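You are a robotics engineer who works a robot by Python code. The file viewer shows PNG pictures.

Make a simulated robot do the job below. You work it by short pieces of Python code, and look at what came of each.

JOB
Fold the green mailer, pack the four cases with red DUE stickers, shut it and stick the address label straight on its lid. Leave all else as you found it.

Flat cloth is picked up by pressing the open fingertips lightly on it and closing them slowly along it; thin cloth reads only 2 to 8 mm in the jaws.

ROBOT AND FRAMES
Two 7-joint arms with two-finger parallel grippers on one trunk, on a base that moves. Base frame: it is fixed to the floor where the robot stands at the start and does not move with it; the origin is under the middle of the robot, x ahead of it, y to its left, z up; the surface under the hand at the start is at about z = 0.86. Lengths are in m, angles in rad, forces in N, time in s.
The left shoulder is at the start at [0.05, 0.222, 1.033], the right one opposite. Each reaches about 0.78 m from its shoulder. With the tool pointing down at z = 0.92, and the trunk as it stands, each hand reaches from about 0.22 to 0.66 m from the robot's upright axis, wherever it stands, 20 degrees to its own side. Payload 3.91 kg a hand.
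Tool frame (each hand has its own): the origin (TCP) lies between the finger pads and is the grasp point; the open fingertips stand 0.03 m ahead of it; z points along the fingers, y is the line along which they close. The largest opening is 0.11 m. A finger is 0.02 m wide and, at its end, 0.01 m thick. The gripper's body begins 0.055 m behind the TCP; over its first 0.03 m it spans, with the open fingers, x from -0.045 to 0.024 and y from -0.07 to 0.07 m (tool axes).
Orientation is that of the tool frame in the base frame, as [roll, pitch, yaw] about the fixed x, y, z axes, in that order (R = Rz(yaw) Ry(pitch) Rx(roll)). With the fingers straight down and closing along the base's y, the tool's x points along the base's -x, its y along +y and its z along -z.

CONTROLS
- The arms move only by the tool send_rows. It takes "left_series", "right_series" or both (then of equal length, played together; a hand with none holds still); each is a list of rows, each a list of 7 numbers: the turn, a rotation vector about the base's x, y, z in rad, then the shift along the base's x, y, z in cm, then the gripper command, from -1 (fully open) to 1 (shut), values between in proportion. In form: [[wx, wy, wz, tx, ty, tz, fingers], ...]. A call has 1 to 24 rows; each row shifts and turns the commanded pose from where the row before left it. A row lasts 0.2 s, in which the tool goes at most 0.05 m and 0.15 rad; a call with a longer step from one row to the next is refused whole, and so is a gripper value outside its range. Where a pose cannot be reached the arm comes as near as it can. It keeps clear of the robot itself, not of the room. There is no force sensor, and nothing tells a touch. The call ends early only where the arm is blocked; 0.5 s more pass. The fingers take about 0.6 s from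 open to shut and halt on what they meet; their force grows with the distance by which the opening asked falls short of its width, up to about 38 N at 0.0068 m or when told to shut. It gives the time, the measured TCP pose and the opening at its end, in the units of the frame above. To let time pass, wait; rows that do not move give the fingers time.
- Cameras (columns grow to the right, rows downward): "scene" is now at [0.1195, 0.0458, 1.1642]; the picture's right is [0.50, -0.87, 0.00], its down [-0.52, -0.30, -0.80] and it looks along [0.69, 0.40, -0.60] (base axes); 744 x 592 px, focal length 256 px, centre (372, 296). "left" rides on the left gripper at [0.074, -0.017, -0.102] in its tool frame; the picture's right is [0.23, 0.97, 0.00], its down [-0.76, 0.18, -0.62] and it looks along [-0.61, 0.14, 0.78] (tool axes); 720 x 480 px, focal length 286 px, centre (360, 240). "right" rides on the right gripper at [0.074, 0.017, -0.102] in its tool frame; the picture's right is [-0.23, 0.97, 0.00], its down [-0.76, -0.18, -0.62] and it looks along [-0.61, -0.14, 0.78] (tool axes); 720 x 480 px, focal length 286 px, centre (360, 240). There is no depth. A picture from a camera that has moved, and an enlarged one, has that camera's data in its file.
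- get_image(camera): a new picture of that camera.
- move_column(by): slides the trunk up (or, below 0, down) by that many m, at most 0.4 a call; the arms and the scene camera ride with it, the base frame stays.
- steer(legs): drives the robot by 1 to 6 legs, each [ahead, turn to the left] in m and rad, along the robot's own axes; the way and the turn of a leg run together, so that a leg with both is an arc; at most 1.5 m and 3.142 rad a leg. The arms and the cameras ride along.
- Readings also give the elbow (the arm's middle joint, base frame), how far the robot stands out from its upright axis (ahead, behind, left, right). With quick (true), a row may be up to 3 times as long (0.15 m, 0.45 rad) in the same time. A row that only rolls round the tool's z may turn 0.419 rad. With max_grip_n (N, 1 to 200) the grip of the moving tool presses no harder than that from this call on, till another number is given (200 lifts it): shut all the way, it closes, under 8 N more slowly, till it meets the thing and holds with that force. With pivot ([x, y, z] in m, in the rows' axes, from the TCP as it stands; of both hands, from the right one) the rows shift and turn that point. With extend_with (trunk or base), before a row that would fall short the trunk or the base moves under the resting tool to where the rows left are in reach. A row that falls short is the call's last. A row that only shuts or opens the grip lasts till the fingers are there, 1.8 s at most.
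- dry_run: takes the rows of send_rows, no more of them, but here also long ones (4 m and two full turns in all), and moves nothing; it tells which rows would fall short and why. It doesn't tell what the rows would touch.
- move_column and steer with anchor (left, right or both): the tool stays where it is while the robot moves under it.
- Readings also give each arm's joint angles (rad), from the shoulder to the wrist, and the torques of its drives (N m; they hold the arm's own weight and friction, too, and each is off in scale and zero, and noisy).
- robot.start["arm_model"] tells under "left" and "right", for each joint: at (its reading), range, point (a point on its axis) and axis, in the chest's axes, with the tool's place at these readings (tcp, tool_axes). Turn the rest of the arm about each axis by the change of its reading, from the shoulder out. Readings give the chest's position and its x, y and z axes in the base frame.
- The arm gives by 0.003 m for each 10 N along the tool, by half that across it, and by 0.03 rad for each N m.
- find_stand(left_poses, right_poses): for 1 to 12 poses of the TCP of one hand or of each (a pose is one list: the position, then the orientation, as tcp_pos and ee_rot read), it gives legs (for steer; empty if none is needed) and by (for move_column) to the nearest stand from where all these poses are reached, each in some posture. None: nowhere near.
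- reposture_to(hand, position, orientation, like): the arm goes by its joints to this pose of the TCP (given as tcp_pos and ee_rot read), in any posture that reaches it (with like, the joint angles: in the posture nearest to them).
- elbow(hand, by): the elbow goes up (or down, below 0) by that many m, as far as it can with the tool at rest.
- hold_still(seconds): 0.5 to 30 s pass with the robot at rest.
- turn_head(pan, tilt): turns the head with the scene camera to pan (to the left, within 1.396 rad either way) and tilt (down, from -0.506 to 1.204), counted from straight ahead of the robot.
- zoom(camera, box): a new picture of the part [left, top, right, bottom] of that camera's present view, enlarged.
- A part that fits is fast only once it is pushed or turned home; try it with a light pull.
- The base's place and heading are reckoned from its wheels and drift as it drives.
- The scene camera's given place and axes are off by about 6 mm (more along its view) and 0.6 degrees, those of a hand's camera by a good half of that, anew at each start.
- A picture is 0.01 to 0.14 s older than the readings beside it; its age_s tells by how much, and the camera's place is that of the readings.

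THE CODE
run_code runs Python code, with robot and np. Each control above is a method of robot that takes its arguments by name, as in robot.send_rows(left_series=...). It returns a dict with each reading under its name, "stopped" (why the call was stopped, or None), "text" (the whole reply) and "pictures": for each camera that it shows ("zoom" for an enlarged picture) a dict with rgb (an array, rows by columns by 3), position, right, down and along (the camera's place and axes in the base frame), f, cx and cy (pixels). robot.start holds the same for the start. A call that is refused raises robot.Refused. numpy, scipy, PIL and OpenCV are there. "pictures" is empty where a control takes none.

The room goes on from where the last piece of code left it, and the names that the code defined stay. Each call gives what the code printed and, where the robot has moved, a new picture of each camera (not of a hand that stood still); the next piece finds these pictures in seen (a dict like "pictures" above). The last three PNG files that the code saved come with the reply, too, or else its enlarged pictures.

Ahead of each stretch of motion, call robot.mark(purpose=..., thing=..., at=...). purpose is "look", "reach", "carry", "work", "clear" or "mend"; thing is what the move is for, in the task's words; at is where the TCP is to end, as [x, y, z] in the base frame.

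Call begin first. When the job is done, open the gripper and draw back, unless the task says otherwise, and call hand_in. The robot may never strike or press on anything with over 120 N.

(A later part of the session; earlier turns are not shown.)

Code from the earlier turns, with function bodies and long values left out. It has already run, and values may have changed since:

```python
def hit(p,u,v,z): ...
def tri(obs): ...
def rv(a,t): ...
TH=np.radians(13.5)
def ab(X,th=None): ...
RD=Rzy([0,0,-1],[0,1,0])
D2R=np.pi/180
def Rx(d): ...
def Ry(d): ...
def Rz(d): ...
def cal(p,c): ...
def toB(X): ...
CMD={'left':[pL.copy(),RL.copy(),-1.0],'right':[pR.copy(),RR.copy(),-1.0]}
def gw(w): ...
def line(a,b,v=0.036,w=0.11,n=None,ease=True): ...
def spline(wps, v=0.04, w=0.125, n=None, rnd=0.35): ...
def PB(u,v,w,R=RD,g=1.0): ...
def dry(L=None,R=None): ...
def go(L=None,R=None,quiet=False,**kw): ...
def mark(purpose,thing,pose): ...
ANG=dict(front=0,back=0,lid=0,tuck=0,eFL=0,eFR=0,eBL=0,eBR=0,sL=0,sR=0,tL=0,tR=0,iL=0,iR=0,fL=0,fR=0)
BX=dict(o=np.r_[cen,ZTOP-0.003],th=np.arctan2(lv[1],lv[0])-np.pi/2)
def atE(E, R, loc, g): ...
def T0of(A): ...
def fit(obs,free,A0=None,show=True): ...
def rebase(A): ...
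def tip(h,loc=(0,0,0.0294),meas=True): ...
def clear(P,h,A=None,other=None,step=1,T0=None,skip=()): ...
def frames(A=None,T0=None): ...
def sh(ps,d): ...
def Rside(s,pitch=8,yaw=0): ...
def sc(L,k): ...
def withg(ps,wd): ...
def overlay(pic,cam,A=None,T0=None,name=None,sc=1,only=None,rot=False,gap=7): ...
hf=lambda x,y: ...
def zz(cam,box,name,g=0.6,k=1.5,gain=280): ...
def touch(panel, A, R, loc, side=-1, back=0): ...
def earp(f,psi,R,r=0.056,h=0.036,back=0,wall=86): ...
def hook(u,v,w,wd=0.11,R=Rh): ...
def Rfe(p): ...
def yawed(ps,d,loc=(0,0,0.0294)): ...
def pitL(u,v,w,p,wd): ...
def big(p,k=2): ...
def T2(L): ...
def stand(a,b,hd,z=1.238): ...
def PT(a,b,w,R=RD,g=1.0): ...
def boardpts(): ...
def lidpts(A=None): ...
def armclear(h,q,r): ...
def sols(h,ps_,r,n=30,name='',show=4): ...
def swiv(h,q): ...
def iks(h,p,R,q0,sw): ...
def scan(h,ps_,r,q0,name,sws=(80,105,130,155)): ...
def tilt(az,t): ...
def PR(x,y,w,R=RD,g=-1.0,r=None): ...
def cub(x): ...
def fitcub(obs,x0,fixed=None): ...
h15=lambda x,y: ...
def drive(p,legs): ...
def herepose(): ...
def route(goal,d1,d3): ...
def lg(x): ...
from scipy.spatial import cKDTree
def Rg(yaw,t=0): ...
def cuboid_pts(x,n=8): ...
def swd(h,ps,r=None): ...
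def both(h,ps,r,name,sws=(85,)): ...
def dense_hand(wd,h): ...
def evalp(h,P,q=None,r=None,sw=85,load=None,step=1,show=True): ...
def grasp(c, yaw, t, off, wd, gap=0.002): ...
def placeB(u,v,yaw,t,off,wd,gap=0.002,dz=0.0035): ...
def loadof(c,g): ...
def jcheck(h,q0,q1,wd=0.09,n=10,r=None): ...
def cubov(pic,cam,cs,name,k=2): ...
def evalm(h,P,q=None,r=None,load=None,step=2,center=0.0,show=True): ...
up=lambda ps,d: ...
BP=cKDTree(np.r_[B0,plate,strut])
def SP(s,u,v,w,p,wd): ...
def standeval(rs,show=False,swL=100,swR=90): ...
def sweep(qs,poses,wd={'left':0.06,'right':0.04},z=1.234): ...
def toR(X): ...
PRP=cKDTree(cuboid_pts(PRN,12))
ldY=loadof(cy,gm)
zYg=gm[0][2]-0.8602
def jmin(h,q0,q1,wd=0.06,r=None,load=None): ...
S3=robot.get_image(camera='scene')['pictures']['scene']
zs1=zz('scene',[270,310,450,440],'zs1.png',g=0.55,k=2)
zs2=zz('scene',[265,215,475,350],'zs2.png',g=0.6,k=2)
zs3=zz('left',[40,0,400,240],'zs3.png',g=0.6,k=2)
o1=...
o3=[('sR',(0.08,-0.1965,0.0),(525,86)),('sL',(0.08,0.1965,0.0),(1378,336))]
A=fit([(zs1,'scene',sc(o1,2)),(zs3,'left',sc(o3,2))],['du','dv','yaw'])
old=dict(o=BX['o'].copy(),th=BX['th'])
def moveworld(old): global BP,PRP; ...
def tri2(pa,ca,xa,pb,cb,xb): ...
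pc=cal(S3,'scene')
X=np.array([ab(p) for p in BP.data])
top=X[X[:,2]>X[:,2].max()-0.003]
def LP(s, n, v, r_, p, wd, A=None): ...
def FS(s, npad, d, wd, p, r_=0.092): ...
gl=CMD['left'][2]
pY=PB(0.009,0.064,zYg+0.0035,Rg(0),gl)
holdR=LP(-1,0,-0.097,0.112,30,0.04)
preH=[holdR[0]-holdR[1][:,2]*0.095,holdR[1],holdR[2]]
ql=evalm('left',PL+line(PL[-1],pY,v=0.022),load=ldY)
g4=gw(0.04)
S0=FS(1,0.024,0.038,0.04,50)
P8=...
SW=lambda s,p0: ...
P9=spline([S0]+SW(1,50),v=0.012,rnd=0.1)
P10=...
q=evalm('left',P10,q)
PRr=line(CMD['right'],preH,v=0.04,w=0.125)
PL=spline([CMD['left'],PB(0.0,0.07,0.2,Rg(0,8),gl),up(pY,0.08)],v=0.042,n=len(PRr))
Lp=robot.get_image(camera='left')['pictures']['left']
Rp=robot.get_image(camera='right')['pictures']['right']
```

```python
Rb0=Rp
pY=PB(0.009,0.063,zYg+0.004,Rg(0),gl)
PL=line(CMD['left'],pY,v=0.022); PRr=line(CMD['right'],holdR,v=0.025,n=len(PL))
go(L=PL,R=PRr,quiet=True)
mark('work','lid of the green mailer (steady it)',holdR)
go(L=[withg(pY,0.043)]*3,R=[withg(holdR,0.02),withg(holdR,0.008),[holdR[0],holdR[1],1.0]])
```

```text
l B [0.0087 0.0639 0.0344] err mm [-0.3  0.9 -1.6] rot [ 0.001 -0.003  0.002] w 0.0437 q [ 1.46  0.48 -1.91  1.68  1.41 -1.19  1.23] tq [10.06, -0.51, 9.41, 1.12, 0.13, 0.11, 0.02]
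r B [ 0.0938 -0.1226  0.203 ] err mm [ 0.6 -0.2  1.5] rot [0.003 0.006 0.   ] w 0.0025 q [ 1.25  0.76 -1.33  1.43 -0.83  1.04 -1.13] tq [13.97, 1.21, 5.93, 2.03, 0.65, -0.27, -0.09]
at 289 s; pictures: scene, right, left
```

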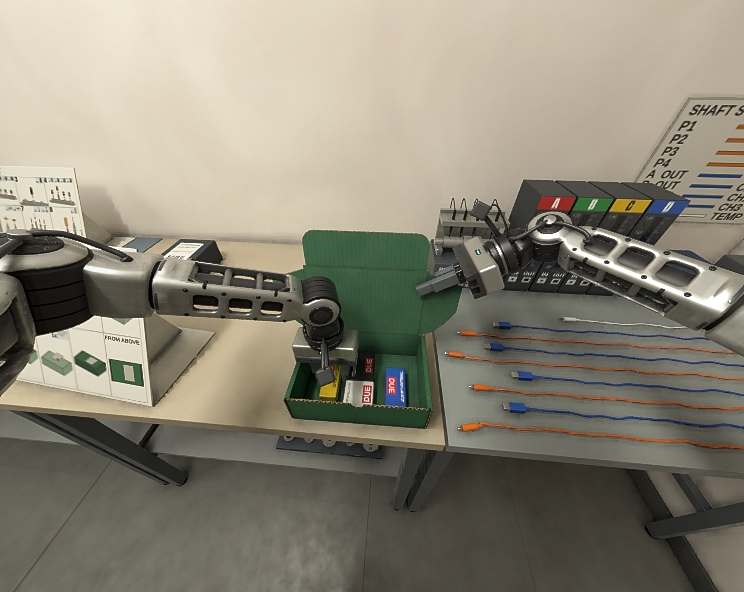

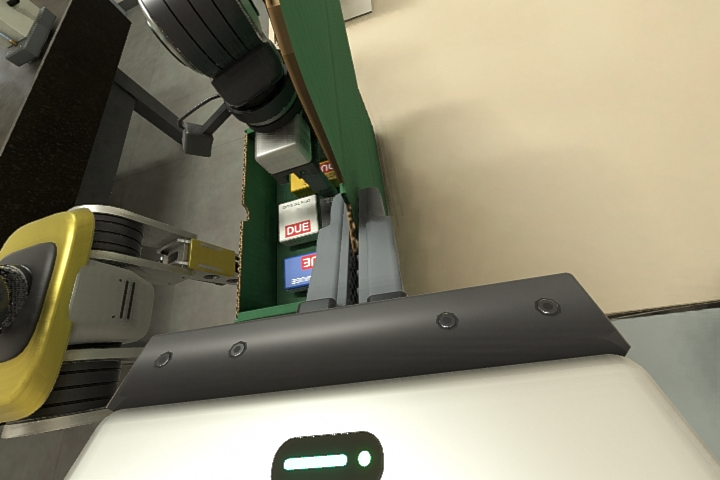

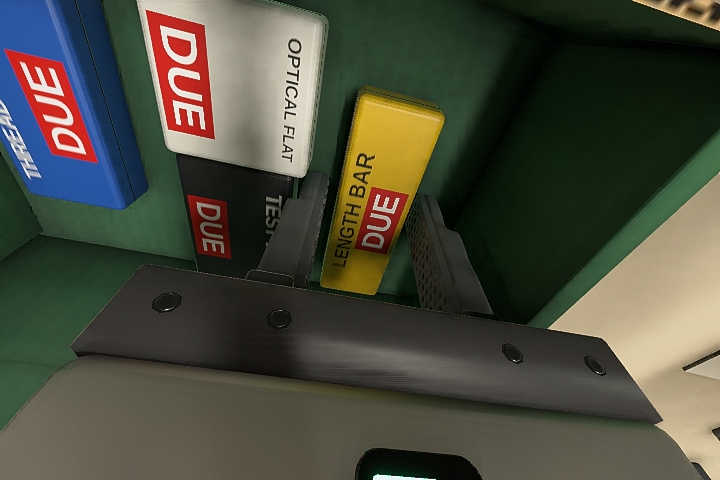

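```python
S0=FS(1,0.026,0.038,0.04,52)
P8=spline([CMD['left'],withg(up(pY,0.085),0.043),atE([0.015,0.135,0.19],Rx(-14)@Rz(42)@RD,(0,0,0.0294),g4),LP(1,-0.01,0.19,0.165,56,0.04),LP(1,0.046,0.19,0.15,53,0.04),S0],w=0.13)
q=evalm('left',P8,step=1)
P9=spline([S0,FS(1,-0.003,0.040,0.04,52),FS(1,-0.024,0.031,0.04,49),FS(1,-0.0365,0.009,0.04,44),FS(1,-0.0365,-0.02,0.04,39)],v=0.013,rnd=0.1); q=evalm('left',P9,q,step=3)
P10=[FS(1,-0.030,-0.033,0.0335,37),FS(1,-0.022,-0.040,0.025,36),FS(1,-0.014,-0.044,0.017,36),FS(1,-0.007,-0.046,0.009,36),FS(1,-0.0015,-0.046,0.003,36)]
q=evalm('left',P10,q); clear(P9[-3:]+P10,'left',A={'fL':178},skip=('lid','fL'))
d=dry(L=P8+P9+P10)
```

```text
0 [0.529 0.093 0.063] [ 1.51  0.5  -1.88  1.72  1.46 -1.24  1.22] sw 100 m 0.68 e 0.000 | hand brd 0.255 lid 0.024 | arm 0.148 0.034
 1 [0.529 0.093 0.092] [ 1.56  0.52 -1.85  1.75  1.51 -1.29  1.22] sw 100 m 0.71 e 0.000 | hand brd 0.254 lid 0.027 | arm 0.154 0.037
 2 [0.529 0.096 0.121] [ 1.61  0.55 -1.82  1.78  1.56 -1.33  1.23] sw 100 m 0.67 e 0.000 | hand brd 0.247 lid 0.031 | arm 0.160 0.040
 3 [0.53  0.106 0.137] [ 1.63  0.6  -1.8   1.8   1.6  -1.34  1.29] sw 99 m 0.66 e 0.000 | hand brd 0.230 lid 0.030 | arm 0.162 0.041
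 4 [0.53  0.117 0.151] [ 1.65  0.65 -1.77  1.82  1.65 -1.35  1.35] sw 98 m 0.66 e 0.000 | hand brd 0.212 lid 0.024 | arm 0.162 0.046
 5 [0.531 0.129 0.166] [ 1.67  0.71 -1.75  1.83  1.69 -1.35  1.41] sw 97 m 0.66 e 0.000 | hand brd 0.195 lid 0.018 | arm 0.163 0.056
 6 [0.532 0.141 0.181] [ 1.69  0.77 -1.73  1.84  1.73 -1.36  1.47] sw 96 m 0.65 e 0.000 | hand brd 0.180 lid 0.014 | arm 0.163 0.069
 7 [0.533 0.154 0.197] [ 1.71  0.83 -1.71  1.84  1.77 -1.36  1.54] sw 95 m 0.65 e 0.000 | hand brd 0.168 lid 0.011 | arm 0.164 0.086
 8 [0.534 0.166 0.212] [ 1.73  0.88 -1.69  1.84  1.81 -1.37  1.6 ] sw 94 m 0.64 e 0.000 | hand brd 0.160 lid 0.023 | arm 0.164 0.105
 9 [0.54  0.177 0.222] [ 1.74  0.9  -1.68  1.8   1.86 -1.38  1.65] sw 93 m 0.63 e 0.000 | hand brd 0.152 lid 0.028 | arm 0.159 0.116
10 [0.549 0.186 0.229] [ 1.73  0.91 -1.67  1.73  1.93 -1.4   1.69] sw 93 m 0.61 e 0.000 | hand brd 0.143 lid 0.033 | arm 0.150 0.123
11 [0.559 0.194 0.235] [ 1.73  0.9  -1.66  1.65  1.98 -1.42  1.72] sw 92 m 0.59 e 0.000 | hand brd 0.135 lid 0.025 | arm 0.141 0.132
12 [0.569 0.203 0.241] [ 1.73  0.9  -1.65  1.57  2.04 -1.44  1.77] sw 92 m 0.57 e 0.000 | hand brd 0.129 lid 0.016 | arm 0.132 0.142
13 [0.578 0.211 0.247] [ 1.72  0.9  -1.65  1.5   2.09 -1.45  1.81] sw 91 m 0.55 e 0.000 | hand brd 0.122 lid 0.014 | arm 0.124 0.154
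14 [0.588 0.219 0.253] [ 1.72  0.89 -1.64  1.42  2.14 -1.47  1.86] sw 91 m 0.54 e 0.000 | hand brd 0.116 lid 0.023 | arm 0.117 0.167
15 [0.597 0.227 0.258] [ 1.72  0.88 -1.64  1.35  2.18 -1.49  1.91] sw 91 m 0.52 e 0.000 | hand brd 0.110 lid 0.030 | arm 0.112 0.180
16 [0.608 0.234 0.262] [ 1.71  0.86 -1.64  1.27  2.22 -1.5   1.96] sw 91 m 0.51 e 0.000 | hand brd 0.104 lid 0.039 | arm 0.106 0.191
17 [0.635 0.238 0.254] [ 1.67  0.78 -1.63  1.09  2.25 -1.52  1.89] sw 91 m 0.48 e 0.000 | hand brd 0.094 lid 0.035 | arm 0.093 0.196
18 [0.657 0.234 0.235] [ 1.62  0.69 -1.63  0.93  2.27 -1.53  1.81] sw 92 m 0.48 e 0.000 | hand brd 0.086 lid 0.024 | arm 0.075 0.183
19 [0.658 0.22  0.209] [ 1.57  0.68 -1.63  0.95  2.27 -1.47  1.8 ] sw 93 m 0.54 e 0.000 | hand brd 0.090 lid 0.017 | arm 0.060 0.157
20 [0.656 0.207 0.185] [ 1.53  0.67 -1.64  0.98  2.27 -1.4   1.8 ] sw 93 m 0.60 e 0.000 | hand brd 0.096 lid 0.011 | arm 0.050 0.132
n 21 min marg 0.48 maxerr 0.000 hand brd 0.086 lid 0.011 arm brd 0.050 lid 0.034
 0 [0.647 0.208 0.186] [ 1.53  0.71 -1.64  1.05  2.26 -1.38  1.82] sw 93 m 0.60 e 0.000 | hand brd 0.092 lid 0.003 | arm 0.049 0.132
 3 [0.612 0.203 0.189] [ 1.53  0.84 -1.63  1.28  2.27 -1.31  1.89] sw 93 m 0.59 e 0.000 | hand brd 0.075 lid 0.018 | arm 0.047 0.125
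 6 [0.594 0.172 0.189] [ 1.47  0.89 -1.6   1.41  2.34 -1.19  1.91] sw 92 m 0.52 e 0.000 | hand brd 0.064 lid 0.004 | arm 0.049 0.103
 8 [0.594 0.152 0.187] [ 1.43  0.87 -1.58  1.42  2.38 -1.14  1.9 ] sw 91 m 0.48 e 0.000 | hand brd 0.069 lid 0.004 | arm 0.052 0.087
n 9 min marg 0.48 maxerr 0.000 hand brd 0.064 lid 0.003 arm brd 0.047 lid 0.087
 0 [0.597 0.139 0.186] [ 1.41  0.84 -1.57  1.41  2.4  -1.12  1.89] sw 91 m 0.46 e 0.000 | hand brd 0.076 lid 0.004 | arm 0.055 0.076
 2 [0.605 0.128 0.185] [ 1.4   0.8  -1.56  1.38  2.41 -1.11  1.88] sw 90 m 0.45 e 0.000 | hand brd 0.086 lid 0.003 | arm 0.059 0.068
 4 [0.611 0.126 0.184] [ 1.4   0.78 -1.56  1.34  2.42 -1.12  1.87] sw 90 m 0.45 e 0.000 | hand brd 0.089 lid 0.002 | arm 0.059 0.066
n 5 min marg 0.45 maxerr 0.000 hand brd 0.076 lid 0.002 arm brd 0.055 lid 0.066
0 [0.075 0.141 0.188] minw 0.158 (0.045, 'tuck', array([0.096, 0.131, 0.19 ])) 
1 [0.075 0.131 0.188] minw 0.158 (0.039, 'tuck', array([0.097, 0.139, 0.206])) 
2 [0.075 0.121 0.187] minw 0.158 (0.033, 'tuck', array([0.097, 0.13 , 0.205])) 
3 [0.078 0.108 0.186] minw 0.158 (0.027, 'tuck', array([0.097, 0.118, 0.204])) 
4 [0.082 0.102 0.185] minw 0.158 (0.025, 'tuck', array([0.096, 0.112, 0.204])) 
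5 [0.086 0.098 0.185] minw 0.158 (0.021, 'tuck', array([0.091, 0.128, 0.236])) 
6 [0.089 0.096 0.184] minw 0.158 (0.019, 'tuck', array([0.094, 0.126, 0.236])) 
7 [0.091 0.096 0.184] minw 0.158 (0.019, 'tuck', array([0.097, 0.126, 0.236])) 
every row is in reach
at 289 s; pictures: scene
```

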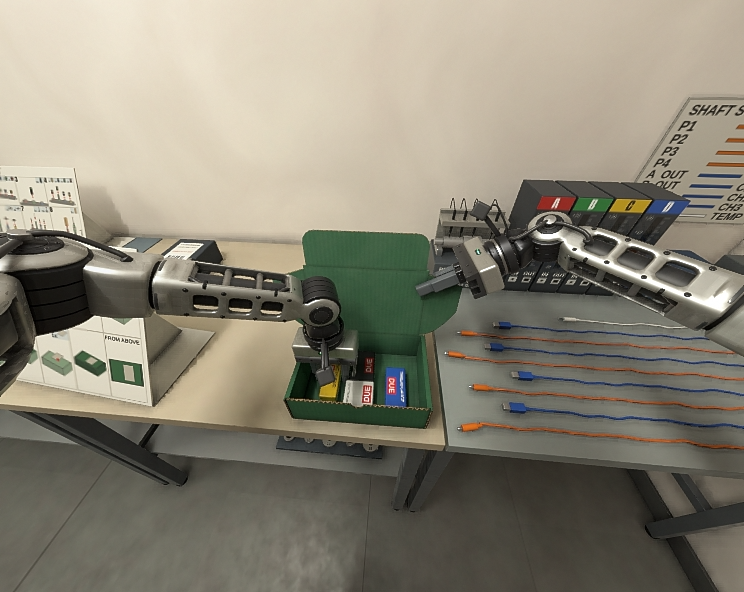

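```python
P8=spline([CMD['left'],withg(up(pY,0.085),0.043),atE([0.0,0.14,0.185],Rx(-14)@Rz(42)@RD,(0,0,0.0294),g4),LP(1,-0.02,0.198,0.165,56,0.04),LP(1,0.048,0.195,0.15,53,0.04),S0],w=0.135)
q=evalm('left',P8,show=False)
mark('reach','left dust flap of the mailer',S0)
go(L=P8)
Lp=robot.get_image(camera='left')['pictures']['left']; overlay(Lp,'left',name='ovl.png',sc=2,only=['lid','fL','tuck','tL'])
```

```text
n 21 min marg 0.47 maxerr 0.000 hand brd 0.082 lid 0.011 arm brd 0.050 lid 0.034
l B [0.1357 0.1766 0.1833] err mm [-2.   0.7 -1.9] rot [ 0.004  0.003 -0.003] w 0.0404 q [ 1.55  0.68 -1.68  1.    2.3  -1.39  1.79] tq [11.65, 0.18, 9.51, 0.26, 0.85, 0.2, 0.04]
r B [ 0.0936 -0.1227  0.203 ] err mm [ 0.5 -0.2  1.5] rot [ 0.002  0.003 -0.002] w 0.0025 q [ 1.25  0.76 -1.33  1.44 -0.83  1.04 -1.12] tq [13.75, 0.26, 6.13, 1.51, 0.78, -0.2, -0.15]
at 294 s; pictures: scene, left, ovl.png
```

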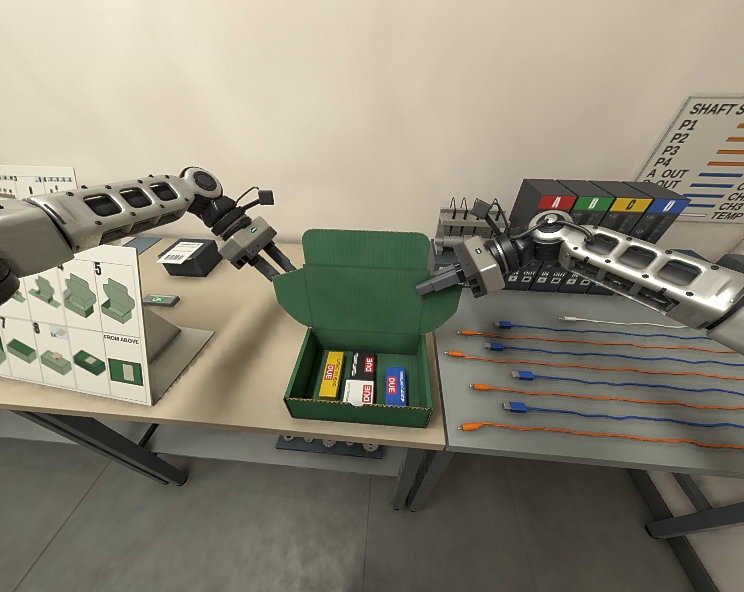

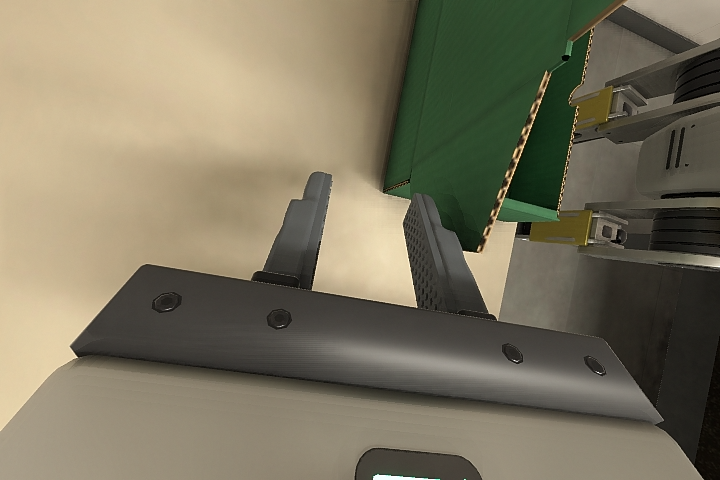

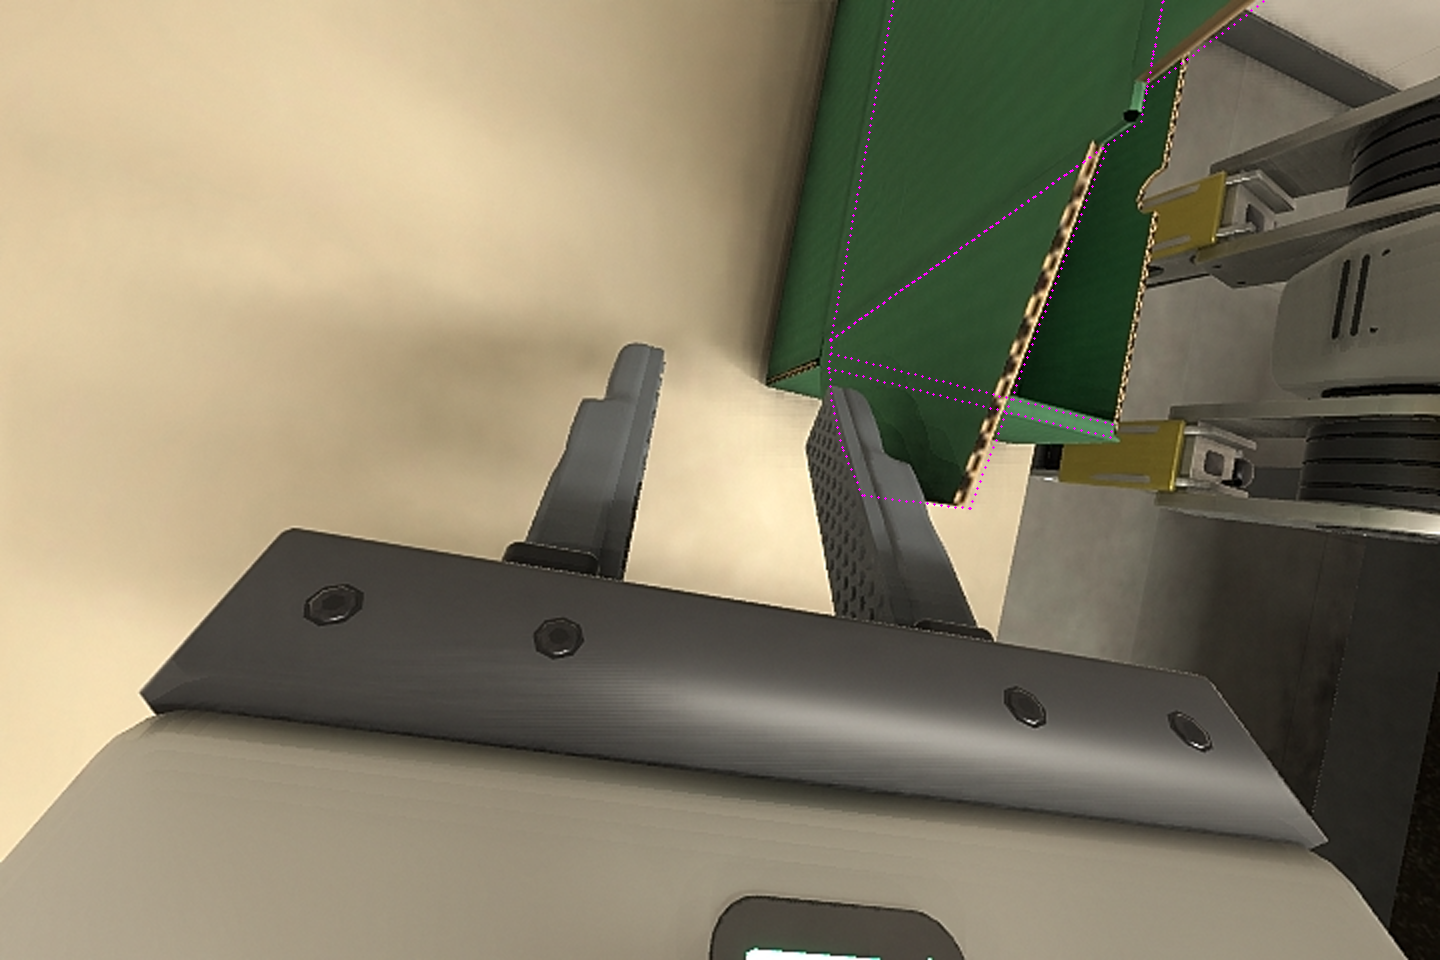

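```python
P9=spline([S0,FS(1,-0.002,0.040,0.04,52),FS(1,-0.023,0.031,0.04,49),FS(1,-0.033,0.009,0.04,44),FS(1,-0.034,-0.022,0.04,39)],v=0.013,rnd=0.1)
mark('work','left dust flap of the mailer (fold)',P10[-1])
go(L=P9)
zs=zz('scene',[240,200,520,430],'zs.png',g=0.6,k=1.5)
```

```text
l B [0.0778 0.1202 0.1869] err mm [0.3 1.1 0.1] rot [ 0.006  0.003 -0.001] w 0.0406 q [ 1.44  0.86 -1.59  1.42  2.38 -1.14  1.9 ] tq [10.33, -1.02, 11.35, 0.88, 1.39, 0.6, 0.04]
r B [ 0.0933 -0.1236  0.2026] err mm [ 0.1 -1.2  1.1] rot [0.002 0.004 0.   ] w 0.0025 q [ 1.25  0.76 -1.32  1.43 -0.83  1.05 -1.13] tq [14.15, -0.77, 6.04, 2.48, 0.9, -0.42, -0.07]
at 296 s; pictures: scene, left, zs.png
```

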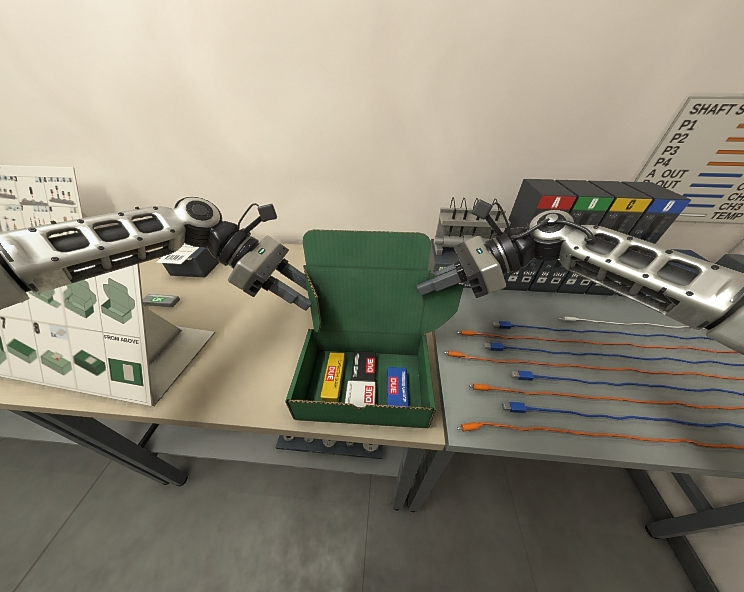

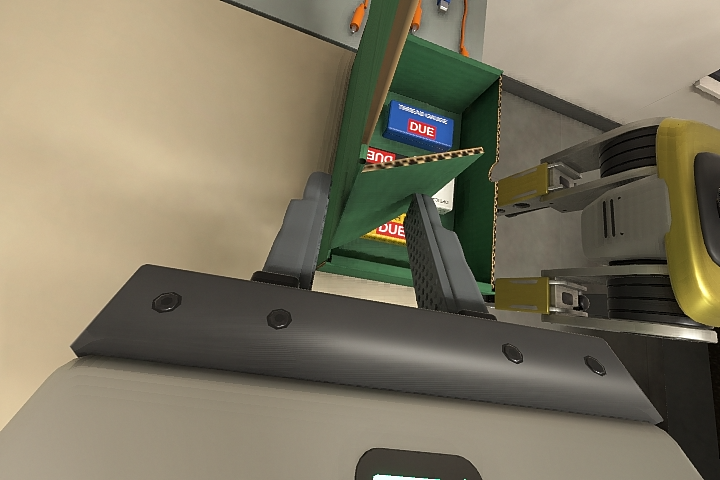

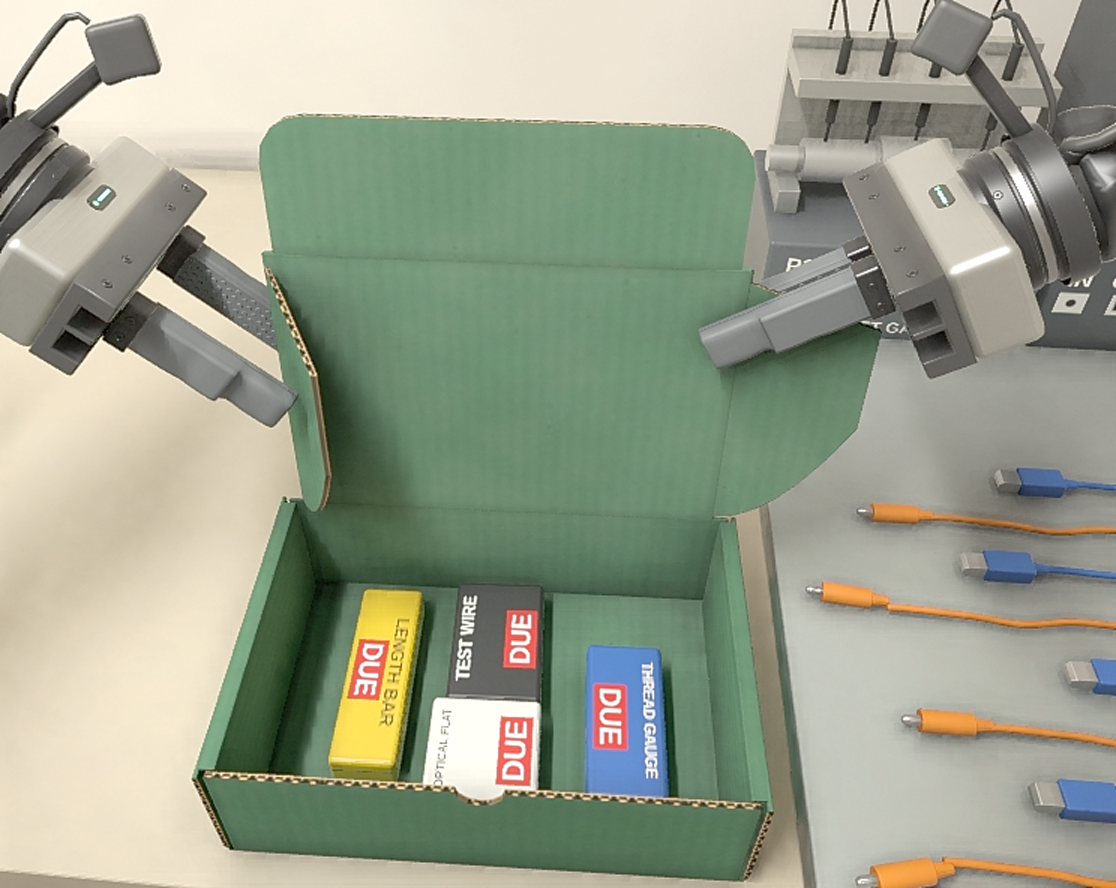

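```python
Lp=seen['left']
o1=[('sL',(-0.08,0.1965,0.0),(192,774)),('sR',(-0.08,-0.1965,0.0),(775,812)),('sL',(0.08,0.1965,0.0),(284,498)),('sR',(0.08,-0.1965,0.0),(735,518)),('sL',(-0.08,0.1235,0.0),(226,847)),('sR',(-0.08,-0.1235,0.0),(749,879)),('lid',(0.3065,0.112,0.0015),(264,253)),('lid',(0.3065,-0.112,0.0015),(751,271)),('fL',(0.279,0.176,0.0015),(315,374))]
o2=[('fL',(0.279,0.176,0.0015),(483,151)),('fL',(0.30,0.112,0.0015),(364,168)),('sR',(-0.08,-0.1965,0.0),(503,71))]
A=fit([(zs,'scene',sc(o1,1.5)),(Lp,'left',o2)],['du','dv','yaw','lid','fL','dw','pitch','roll'],{'fL':110})
A=fit([(zs,'scene',sc(o1,1.5)),(Lp,'left',o2)],['du','dv','yaw','lid','fL'],{'fL':110})
T=frames(A,T0of(A))['lid']
for h in('left','right'):
    t_=tip(h); print(h,np.round((t_-T[:3,3])@T[:3,:3]-[0.1525,0,0.0015],4))
```

```text
{'du': -1.5, 'dv': -4.0, 'yaw': 0.5, 'lid': -4.1, 'fL': 121.3, 'dw': 0.2, 'pitch': -0.2, 'roll': -0.3} res mm [0.4 1.6 0.3 0.6 0.4 1.1 0.6 0.2 0.5 1.9 0.7 0.5]
{'du': -1.3, 'dv': -3.6, 'yaw': 0.7, 'lid': -4.4, 'fL': 120.8} res mm [0.8 1.5 0.7 0.4 0.3 1.3 0.4 0.2 0.5 2.6 0.6 1.4]
left [0.0923 0.1002 0.0107]
right [ 0.1132 -0.0956 -0.0009]
at 296 s; pictures: none, as the robot has not moved
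```

```python
rebase(A); ANG['fL']=0
P10=[FS(1,-0.029,-0.029,0.034,38),FS(1,-0.023,-0.037,0.027,37),FS(1,-0.016,-0.042,0.020,36),FS(1,-0.009,-0.045,0.013,36),FS(1,-0.003,-0.046,0.007,36),FS(1,-0.001,-0.046,0.002,36)]
print([np.round(toB(p[0]),3).tolist() for p in [CMD['left']]+P10])
go(L=P10)
zs=zz('scene',[240,200,520,430],'zs.png',g=0.6,k=1.5)
```

```text
[[0.08, 0.122, 0.187], [0.079, 0.112, 0.186], [0.081, 0.104, 0.186], [0.085, 0.1, 0.185], [0.088, 0.097, 0.184], [0.091, 0.096, 0.184], [0.091, 0.096, 0.184]]
l B [0.0907 0.099  0.184 ] err mm [ 0.1  3.3 -0.3] rot [ 0.001  0.009 -0.012] w 0.0077 q [ 1.42  0.8  -1.59  1.37  2.43 -1.1   1.88] tq [10.55, -2.58, 11.15, 1.32, 1.5, 0.96, 0.1]
r B [ 0.0931 -0.1213  0.2026] err mm [ 0.1 -1.4  1.1] rot [ 0.002  0.004 -0.   ] w 0.0025 q [ 1.25  0.76 -1.32  1.43 -0.83  1.05 -1.13] tq [14.28, -1.68, 6.14, 2.94, 1.0, -0.51, -0.09]
at 298 s; pictures: scene, left, zs.png
```

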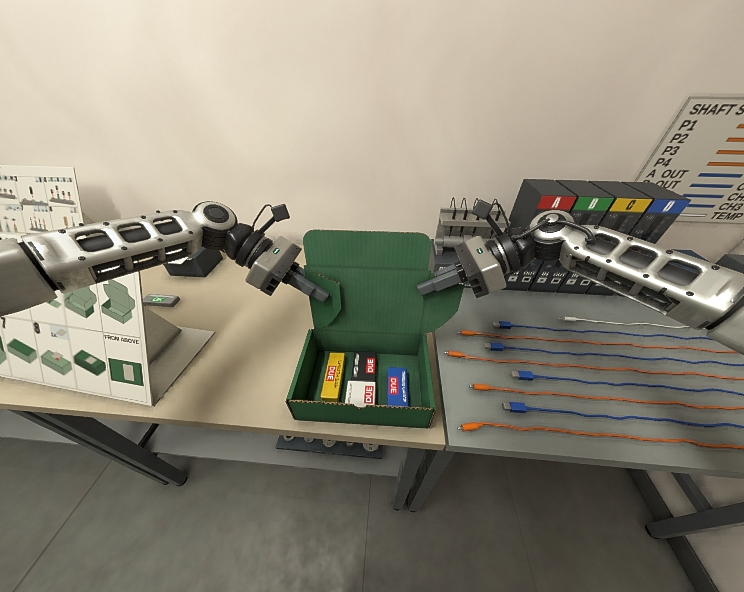

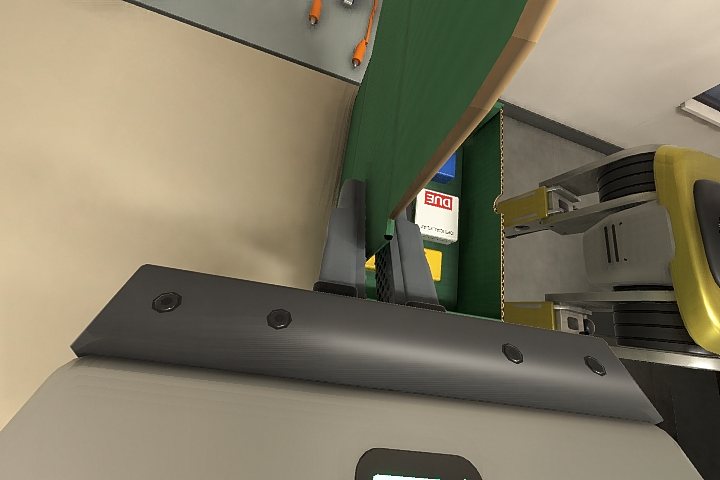

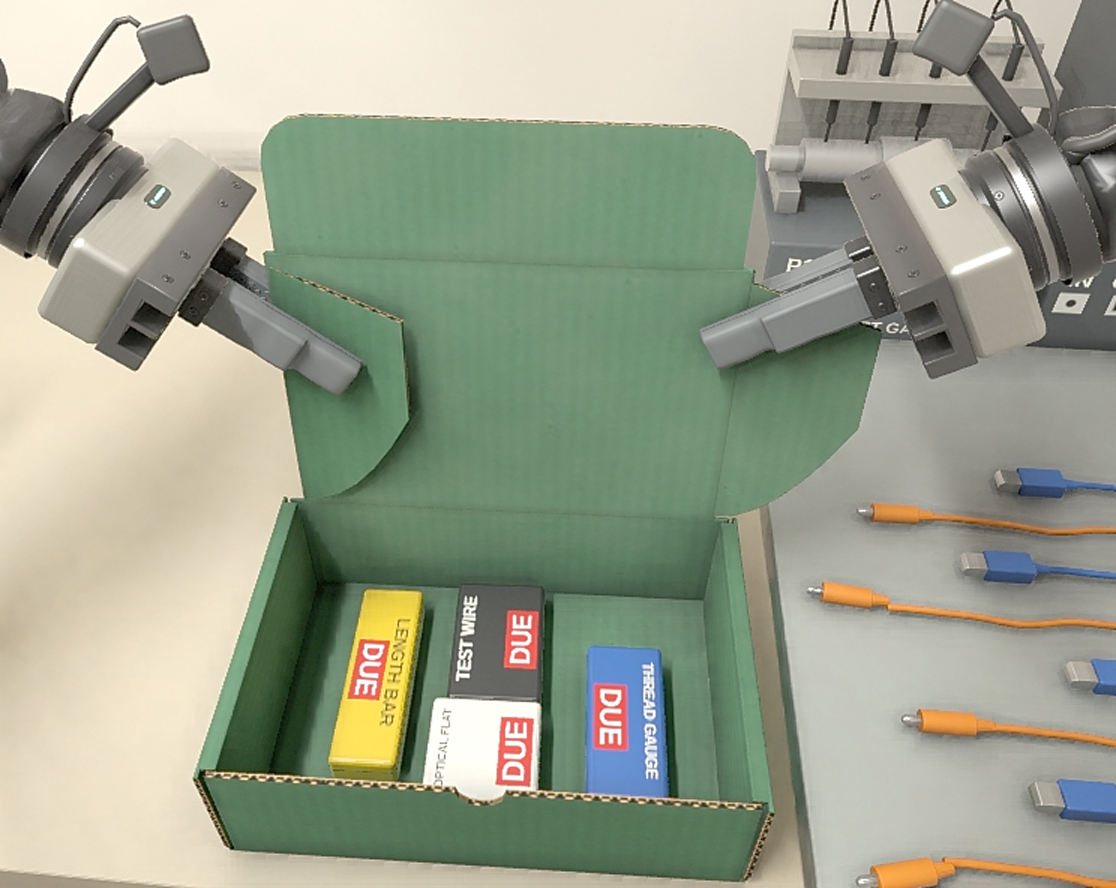

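```python
LPT=cKDTree(lidpts({'fL':173}))
S0r=FS(-1,0.026,0.038,0.04,40)
h0=withg(CMD['right'],0.04)
P11=[withg(CMD['right'],0.025)]+spline([withg(CMD['right'],0.025),[h0[0]-h0[1][:,2]*0.03,h0[1],h0[2]],LP(-1,0.003,-0.172,0.157,33,0.04),LP(-1,0.046,-0.172,0.152,37,0.04),S0r],v=0.034,rnd=0.2)
q=evalm('right',P11,step=1)
P12=spline([S0r,FS(-1,-0.002,0.040,0.04,40),FS(-1,-0.023,0.031,0.04,39),FS(-1,-0.033,0.009,0.04,38),FS(-1,-0.034,-0.022,0.04,36)],v=0.013,rnd=0.1); q=evalm('right',P12,q,step=3)
mark('reach','right dust flap of the mailer',S0r)
go(R=P11,L=[sh(CMD['left'],[0,0.003,0])])
Rp=robot.get_image(camera='right')['pictures']['right']; overlay(Rp,'right',name='ovr.png',sc=2,only=['lid','fR','tuck','tR'])
```

```text
0 [ 0.616 -0.092  0.202] [ 1.25  0.76 -1.33  1.43 -0.83  1.04 -1.13] sw 80 m 0.96 e 0.000 | hand brd 0.479 lid 0.010 | arm 0.617 0.091
 1 [ 0.618 -0.114  0.215] [ 1.27  0.8  -1.31  1.43 -0.81  1.1  -1.14] sw 80 m 0.91 e 0.000 | hand brd 0.501 lid 0.018 | arm 0.640 0.116
 2 [ 0.621 -0.141  0.231] [ 1.31  0.84 -1.3   1.4  -0.8   1.18 -1.15] sw 80 m 0.83 e 0.000 | hand brd 0.527 lid 0.019 | arm 0.666 0.148
 3 [ 0.632 -0.166  0.245] [ 1.36  0.84 -1.3   1.32 -0.8   1.28 -1.16] sw 79 m 0.72 e 0.000 | hand brd 0.552 lid 0.024 | arm 0.691 0.179
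 4 [ 0.663 -0.165  0.236] [ 1.4   0.72 -1.33  1.12 -0.85  1.36 -1.21] sw 79 m 0.65 e 0.000 | hand brd 0.554 lid 0.020 | arm 0.686 0.179
 5 [ 0.664 -0.156  0.207] [ 1.36  0.7  -1.35  1.12 -0.88  1.32 -1.23] sw 80 m 0.69 e 0.000 | hand brd 0.548 lid 0.017 | arm 0.672 0.155
 6 [ 0.661 -0.149  0.182] [ 1.33  0.69 -1.37  1.12 -0.91  1.28 -1.24] sw 82 m 0.73 e 0.000 | hand brd 0.544 lid 0.011 | arm 0.660 0.135
n 7 min marg 0.65 maxerr 0.000 hand brd 0.479 lid 0.010 arm brd 0.617 lid 0.091
 0 [ 0.651 -0.15   0.183] [ 1.32  0.72 -1.37  1.19 -0.91  1.26 -1.22] sw 82 m 0.75 e 0.000 | hand brd 0.544 lid 0.002 | arm 0.660 0.133
 3 [ 0.617 -0.145  0.186] [ 1.3   0.83 -1.37  1.41 -0.91  1.17 -1.14] sw 83 m 0.84 e 0.000 | hand brd 0.536 lid 0.018 | arm 0.654 0.125
 6 [ 0.601 -0.112  0.186] [ 1.28  0.82 -1.38  1.5  -0.93  1.08 -1.07] sw 83 m 0.93 e 0.000 | hand brd 0.502 lid 0.007 | arm 0.624 0.099
 8 [ 0.599 -0.092  0.186] [ 1.28  0.78 -1.38  1.51 -0.93  1.03 -1.05] sw 82 m 0.97 e 0.000 | hand brd 0.481 lid 0.006 | arm 0.606 0.083
n 9 min marg 0.75 maxerr 0.000 hand brd 0.481 lid 0.002 arm brd 0.606 lid 0.083
l B [0.0893 0.0992 0.1844] err mm [-1.3  0.5  0.1] rot [-0.002  0.006 -0.008] w 0.0078 q [ 1.42  0.8  -1.59  1.37  2.43 -1.09  1.87] tq [9.47, 1.03, 9.05, -0.07, 0.46, 0.37, 0.09]
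r B [ 0.1365 -0.1784  0.1827] err mm [0.  0.6 1.3] rot [ 0.005 -0.001 -0.001] w 0.0406 q [ 1.32  0.69 -1.36  1.12 -0.91  1.28 -1.25] tq [15.01, 0.32, 5.62, 1.21, 0.66, -0.08, -0.15]
at 299 s; pictures: scene, right, ovr.png
```

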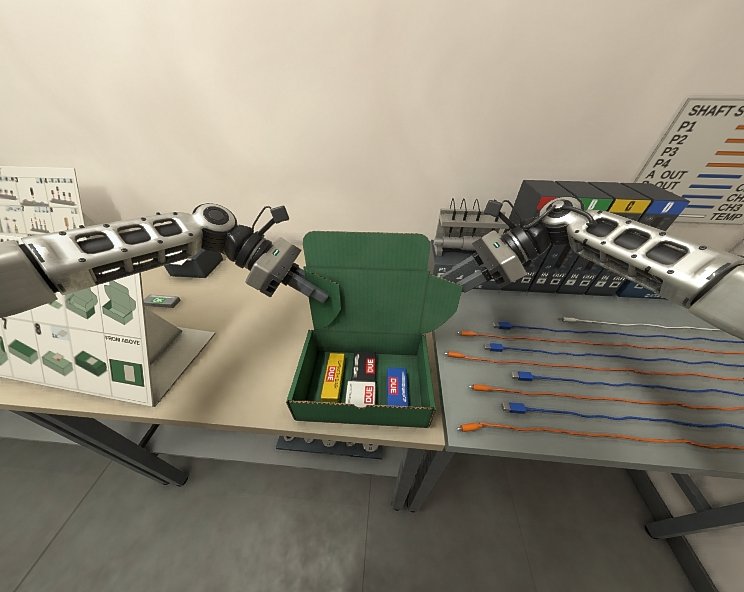

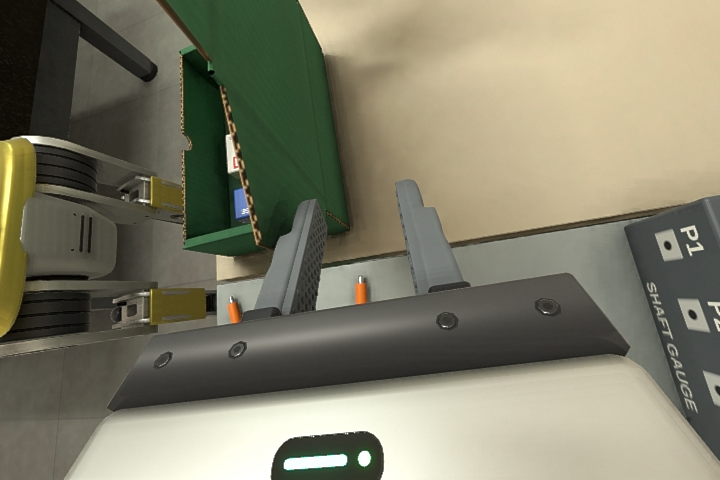

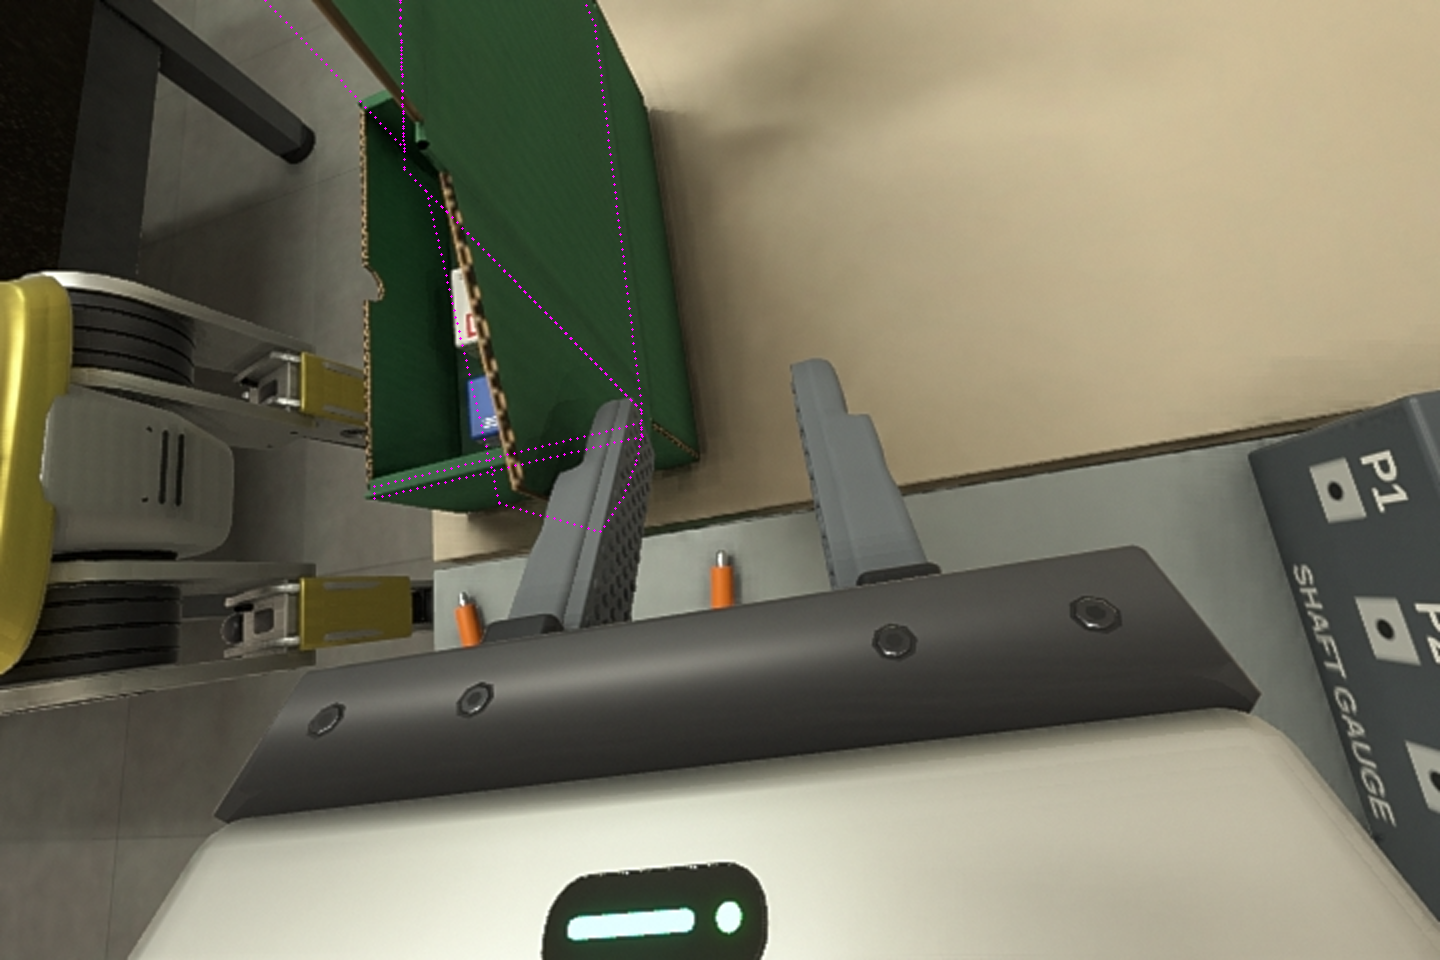

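```python
o2=[('fR',(0.279,-0.176,0.0015),(516,489)),('fR',(0.30,-0.112,0.0015),(445,173)),('lid',(0.3065,-0.112,0.0015),(421,142)),('sR',(-0.08,-0.1965,0.0),(368,494)),('sR',(0.08,-0.1235,0.0),(699,456)),('sL',(-0.08,0.1965,0.0),(360,103))]
A=fit([(Rp,'right',sc(o2,2))],['du','dv','yaw','lid']); rebase(A)
P12=spline([CMD['right'],FS(-1,-0.002,0.040,0.04,40),FS(-1,-0.023,0.031,0.04,39),FS(-1,-0.034,0.009,0.04,38),FS(-1,-0.035,-0.022,0.04,36)],v=0.013,rnd=0.1)
mark('work','right dust flap of the mailer (fold)',FS(-1,-0.008,-0.046,0.012,36))
go(R=P12)
zs=zz('scene',[240,200,520,430],'zs.png',g=0.6,k=1.5)
```

```text
{'du': 0.7, 'dv': 4.2, 'yaw': 0.3, 'lid': -4.9} res mm [2.4 1.5 0.2 0.6 2.3 1.1]
l B [0.0908 0.0959 0.1853] err mm [0.4 2.  1. ] rot [ 0.     0.007 -0.007] w 0.0078 q [ 1.42  0.8  -1.59  1.37  2.43 -1.1   1.87] tq [9.47, -0.19, 9.43, 1.82, 0.93, 0.42, 0.08]
r B [ 0.075  -0.1189  0.1858] err mm [-1.6  0.8  0.1] rot [ 0.001 -0.    -0.003] w 0.0407 q [ 1.28  0.77 -1.39  1.5  -0.92  1.03 -1.05] tq [13.48, -0.32, 6.14, 1.39, 0.56, -0.74, -0.04]
at 302 s; pictures: scene, right, zs.png
```

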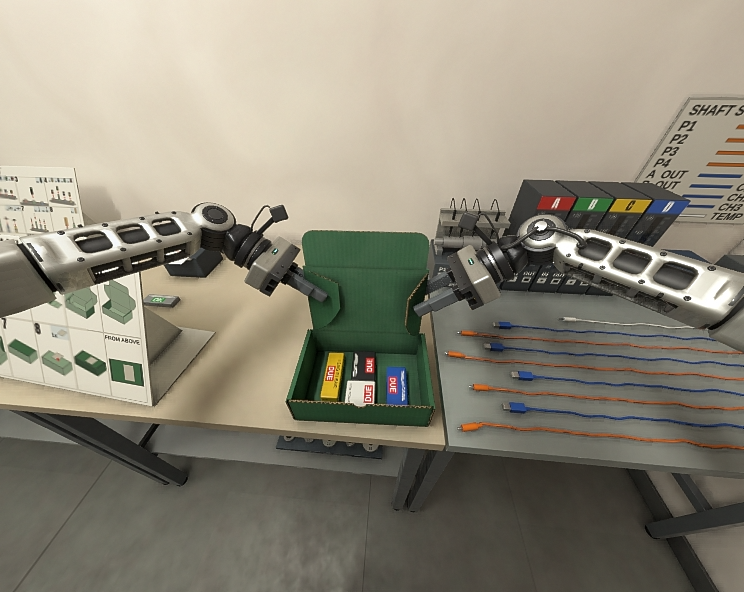

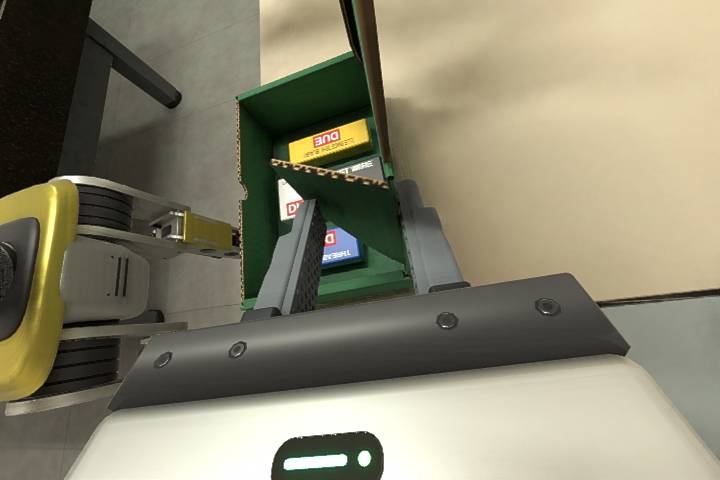

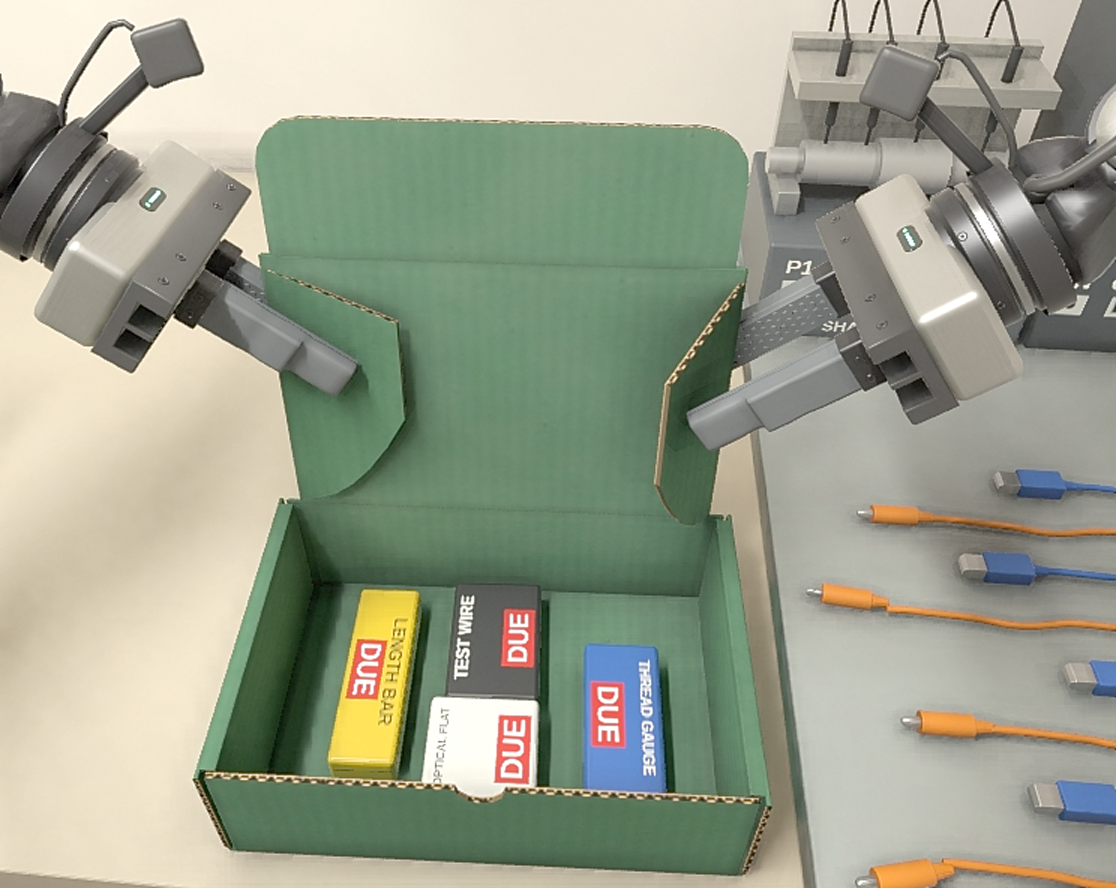

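```python
P13=[FS(-1,-0.030,-0.030,0.034,36),FS(-1,-0.024,-0.038,0.027,36),FS(-1,-0.017,-0.043,0.020,36),FS(-1,-0.011,-0.046,0.014,36),FS(-1,-0.006,-0.047,0.009,36)]
go(R=P13)
P14=[FS(1,-0.011,-0.042,0.014,36),FS(1,-0.020,-0.037,0.024,37),FS(1,-0.029,-0.027,0.034,38),FS(1,-0.034,-0.013,0.04,40),FS(1,-0.033,0.006,0.04,43),FS(1,-0.031,0.022,0.04,46)]
mark('clear','left dust flap of the mailer',P14[-1])
go(L=P14)
zs=zz('scene',[240,200,520,430],'zs.png',g=0.6,k=1.5)
```

```text
l B [0.0906 0.0956 0.1852] err mm [0.2 1.8 0.9] rot [-0.003  0.008 -0.005] w 0.0078 q [ 1.42  0.8  -1.59  1.37  2.44 -1.1   1.87] tq [9.93, -0.36, 9.5, 1.82, 0.91, 0.37, 0.08]
r B [ 0.0888 -0.0949  0.1857] err mm [-1.2 -0.2  1.4] rot [0.007 0.003 0.003] w 0.0096 q [ 1.29  0.67 -1.39  1.42 -0.93  1.03 -1.04] tq [14.59, -0.62, 5.95, 1.06, 0.47, -0.78, -0.08]
l B [0.0803 0.1641 0.1896] err mm [-0.7  2.5  0.4] rot [ 0.003 -0.     0.004] w 0.0397 q [ 1.5   0.92 -1.62  1.4   2.3  -1.23  1.92] tq [10.32, -0.35, 10.33, 0.66, 1.01, 0.25, 0.04]
r B [ 0.089  -0.0949  0.1855] err mm [-1.  -0.2  1.2] rot [0.007 0.004 0.003] w 0.0096 q [ 1.29  0.67 -1.39  1.42 -0.93  1.03 -1.04] tq [14.06, 0.41, 5.43, 1.02, 0.24, -0.48, -0.1]
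at 305 s; pictures: scene, right, left, zs.png
```

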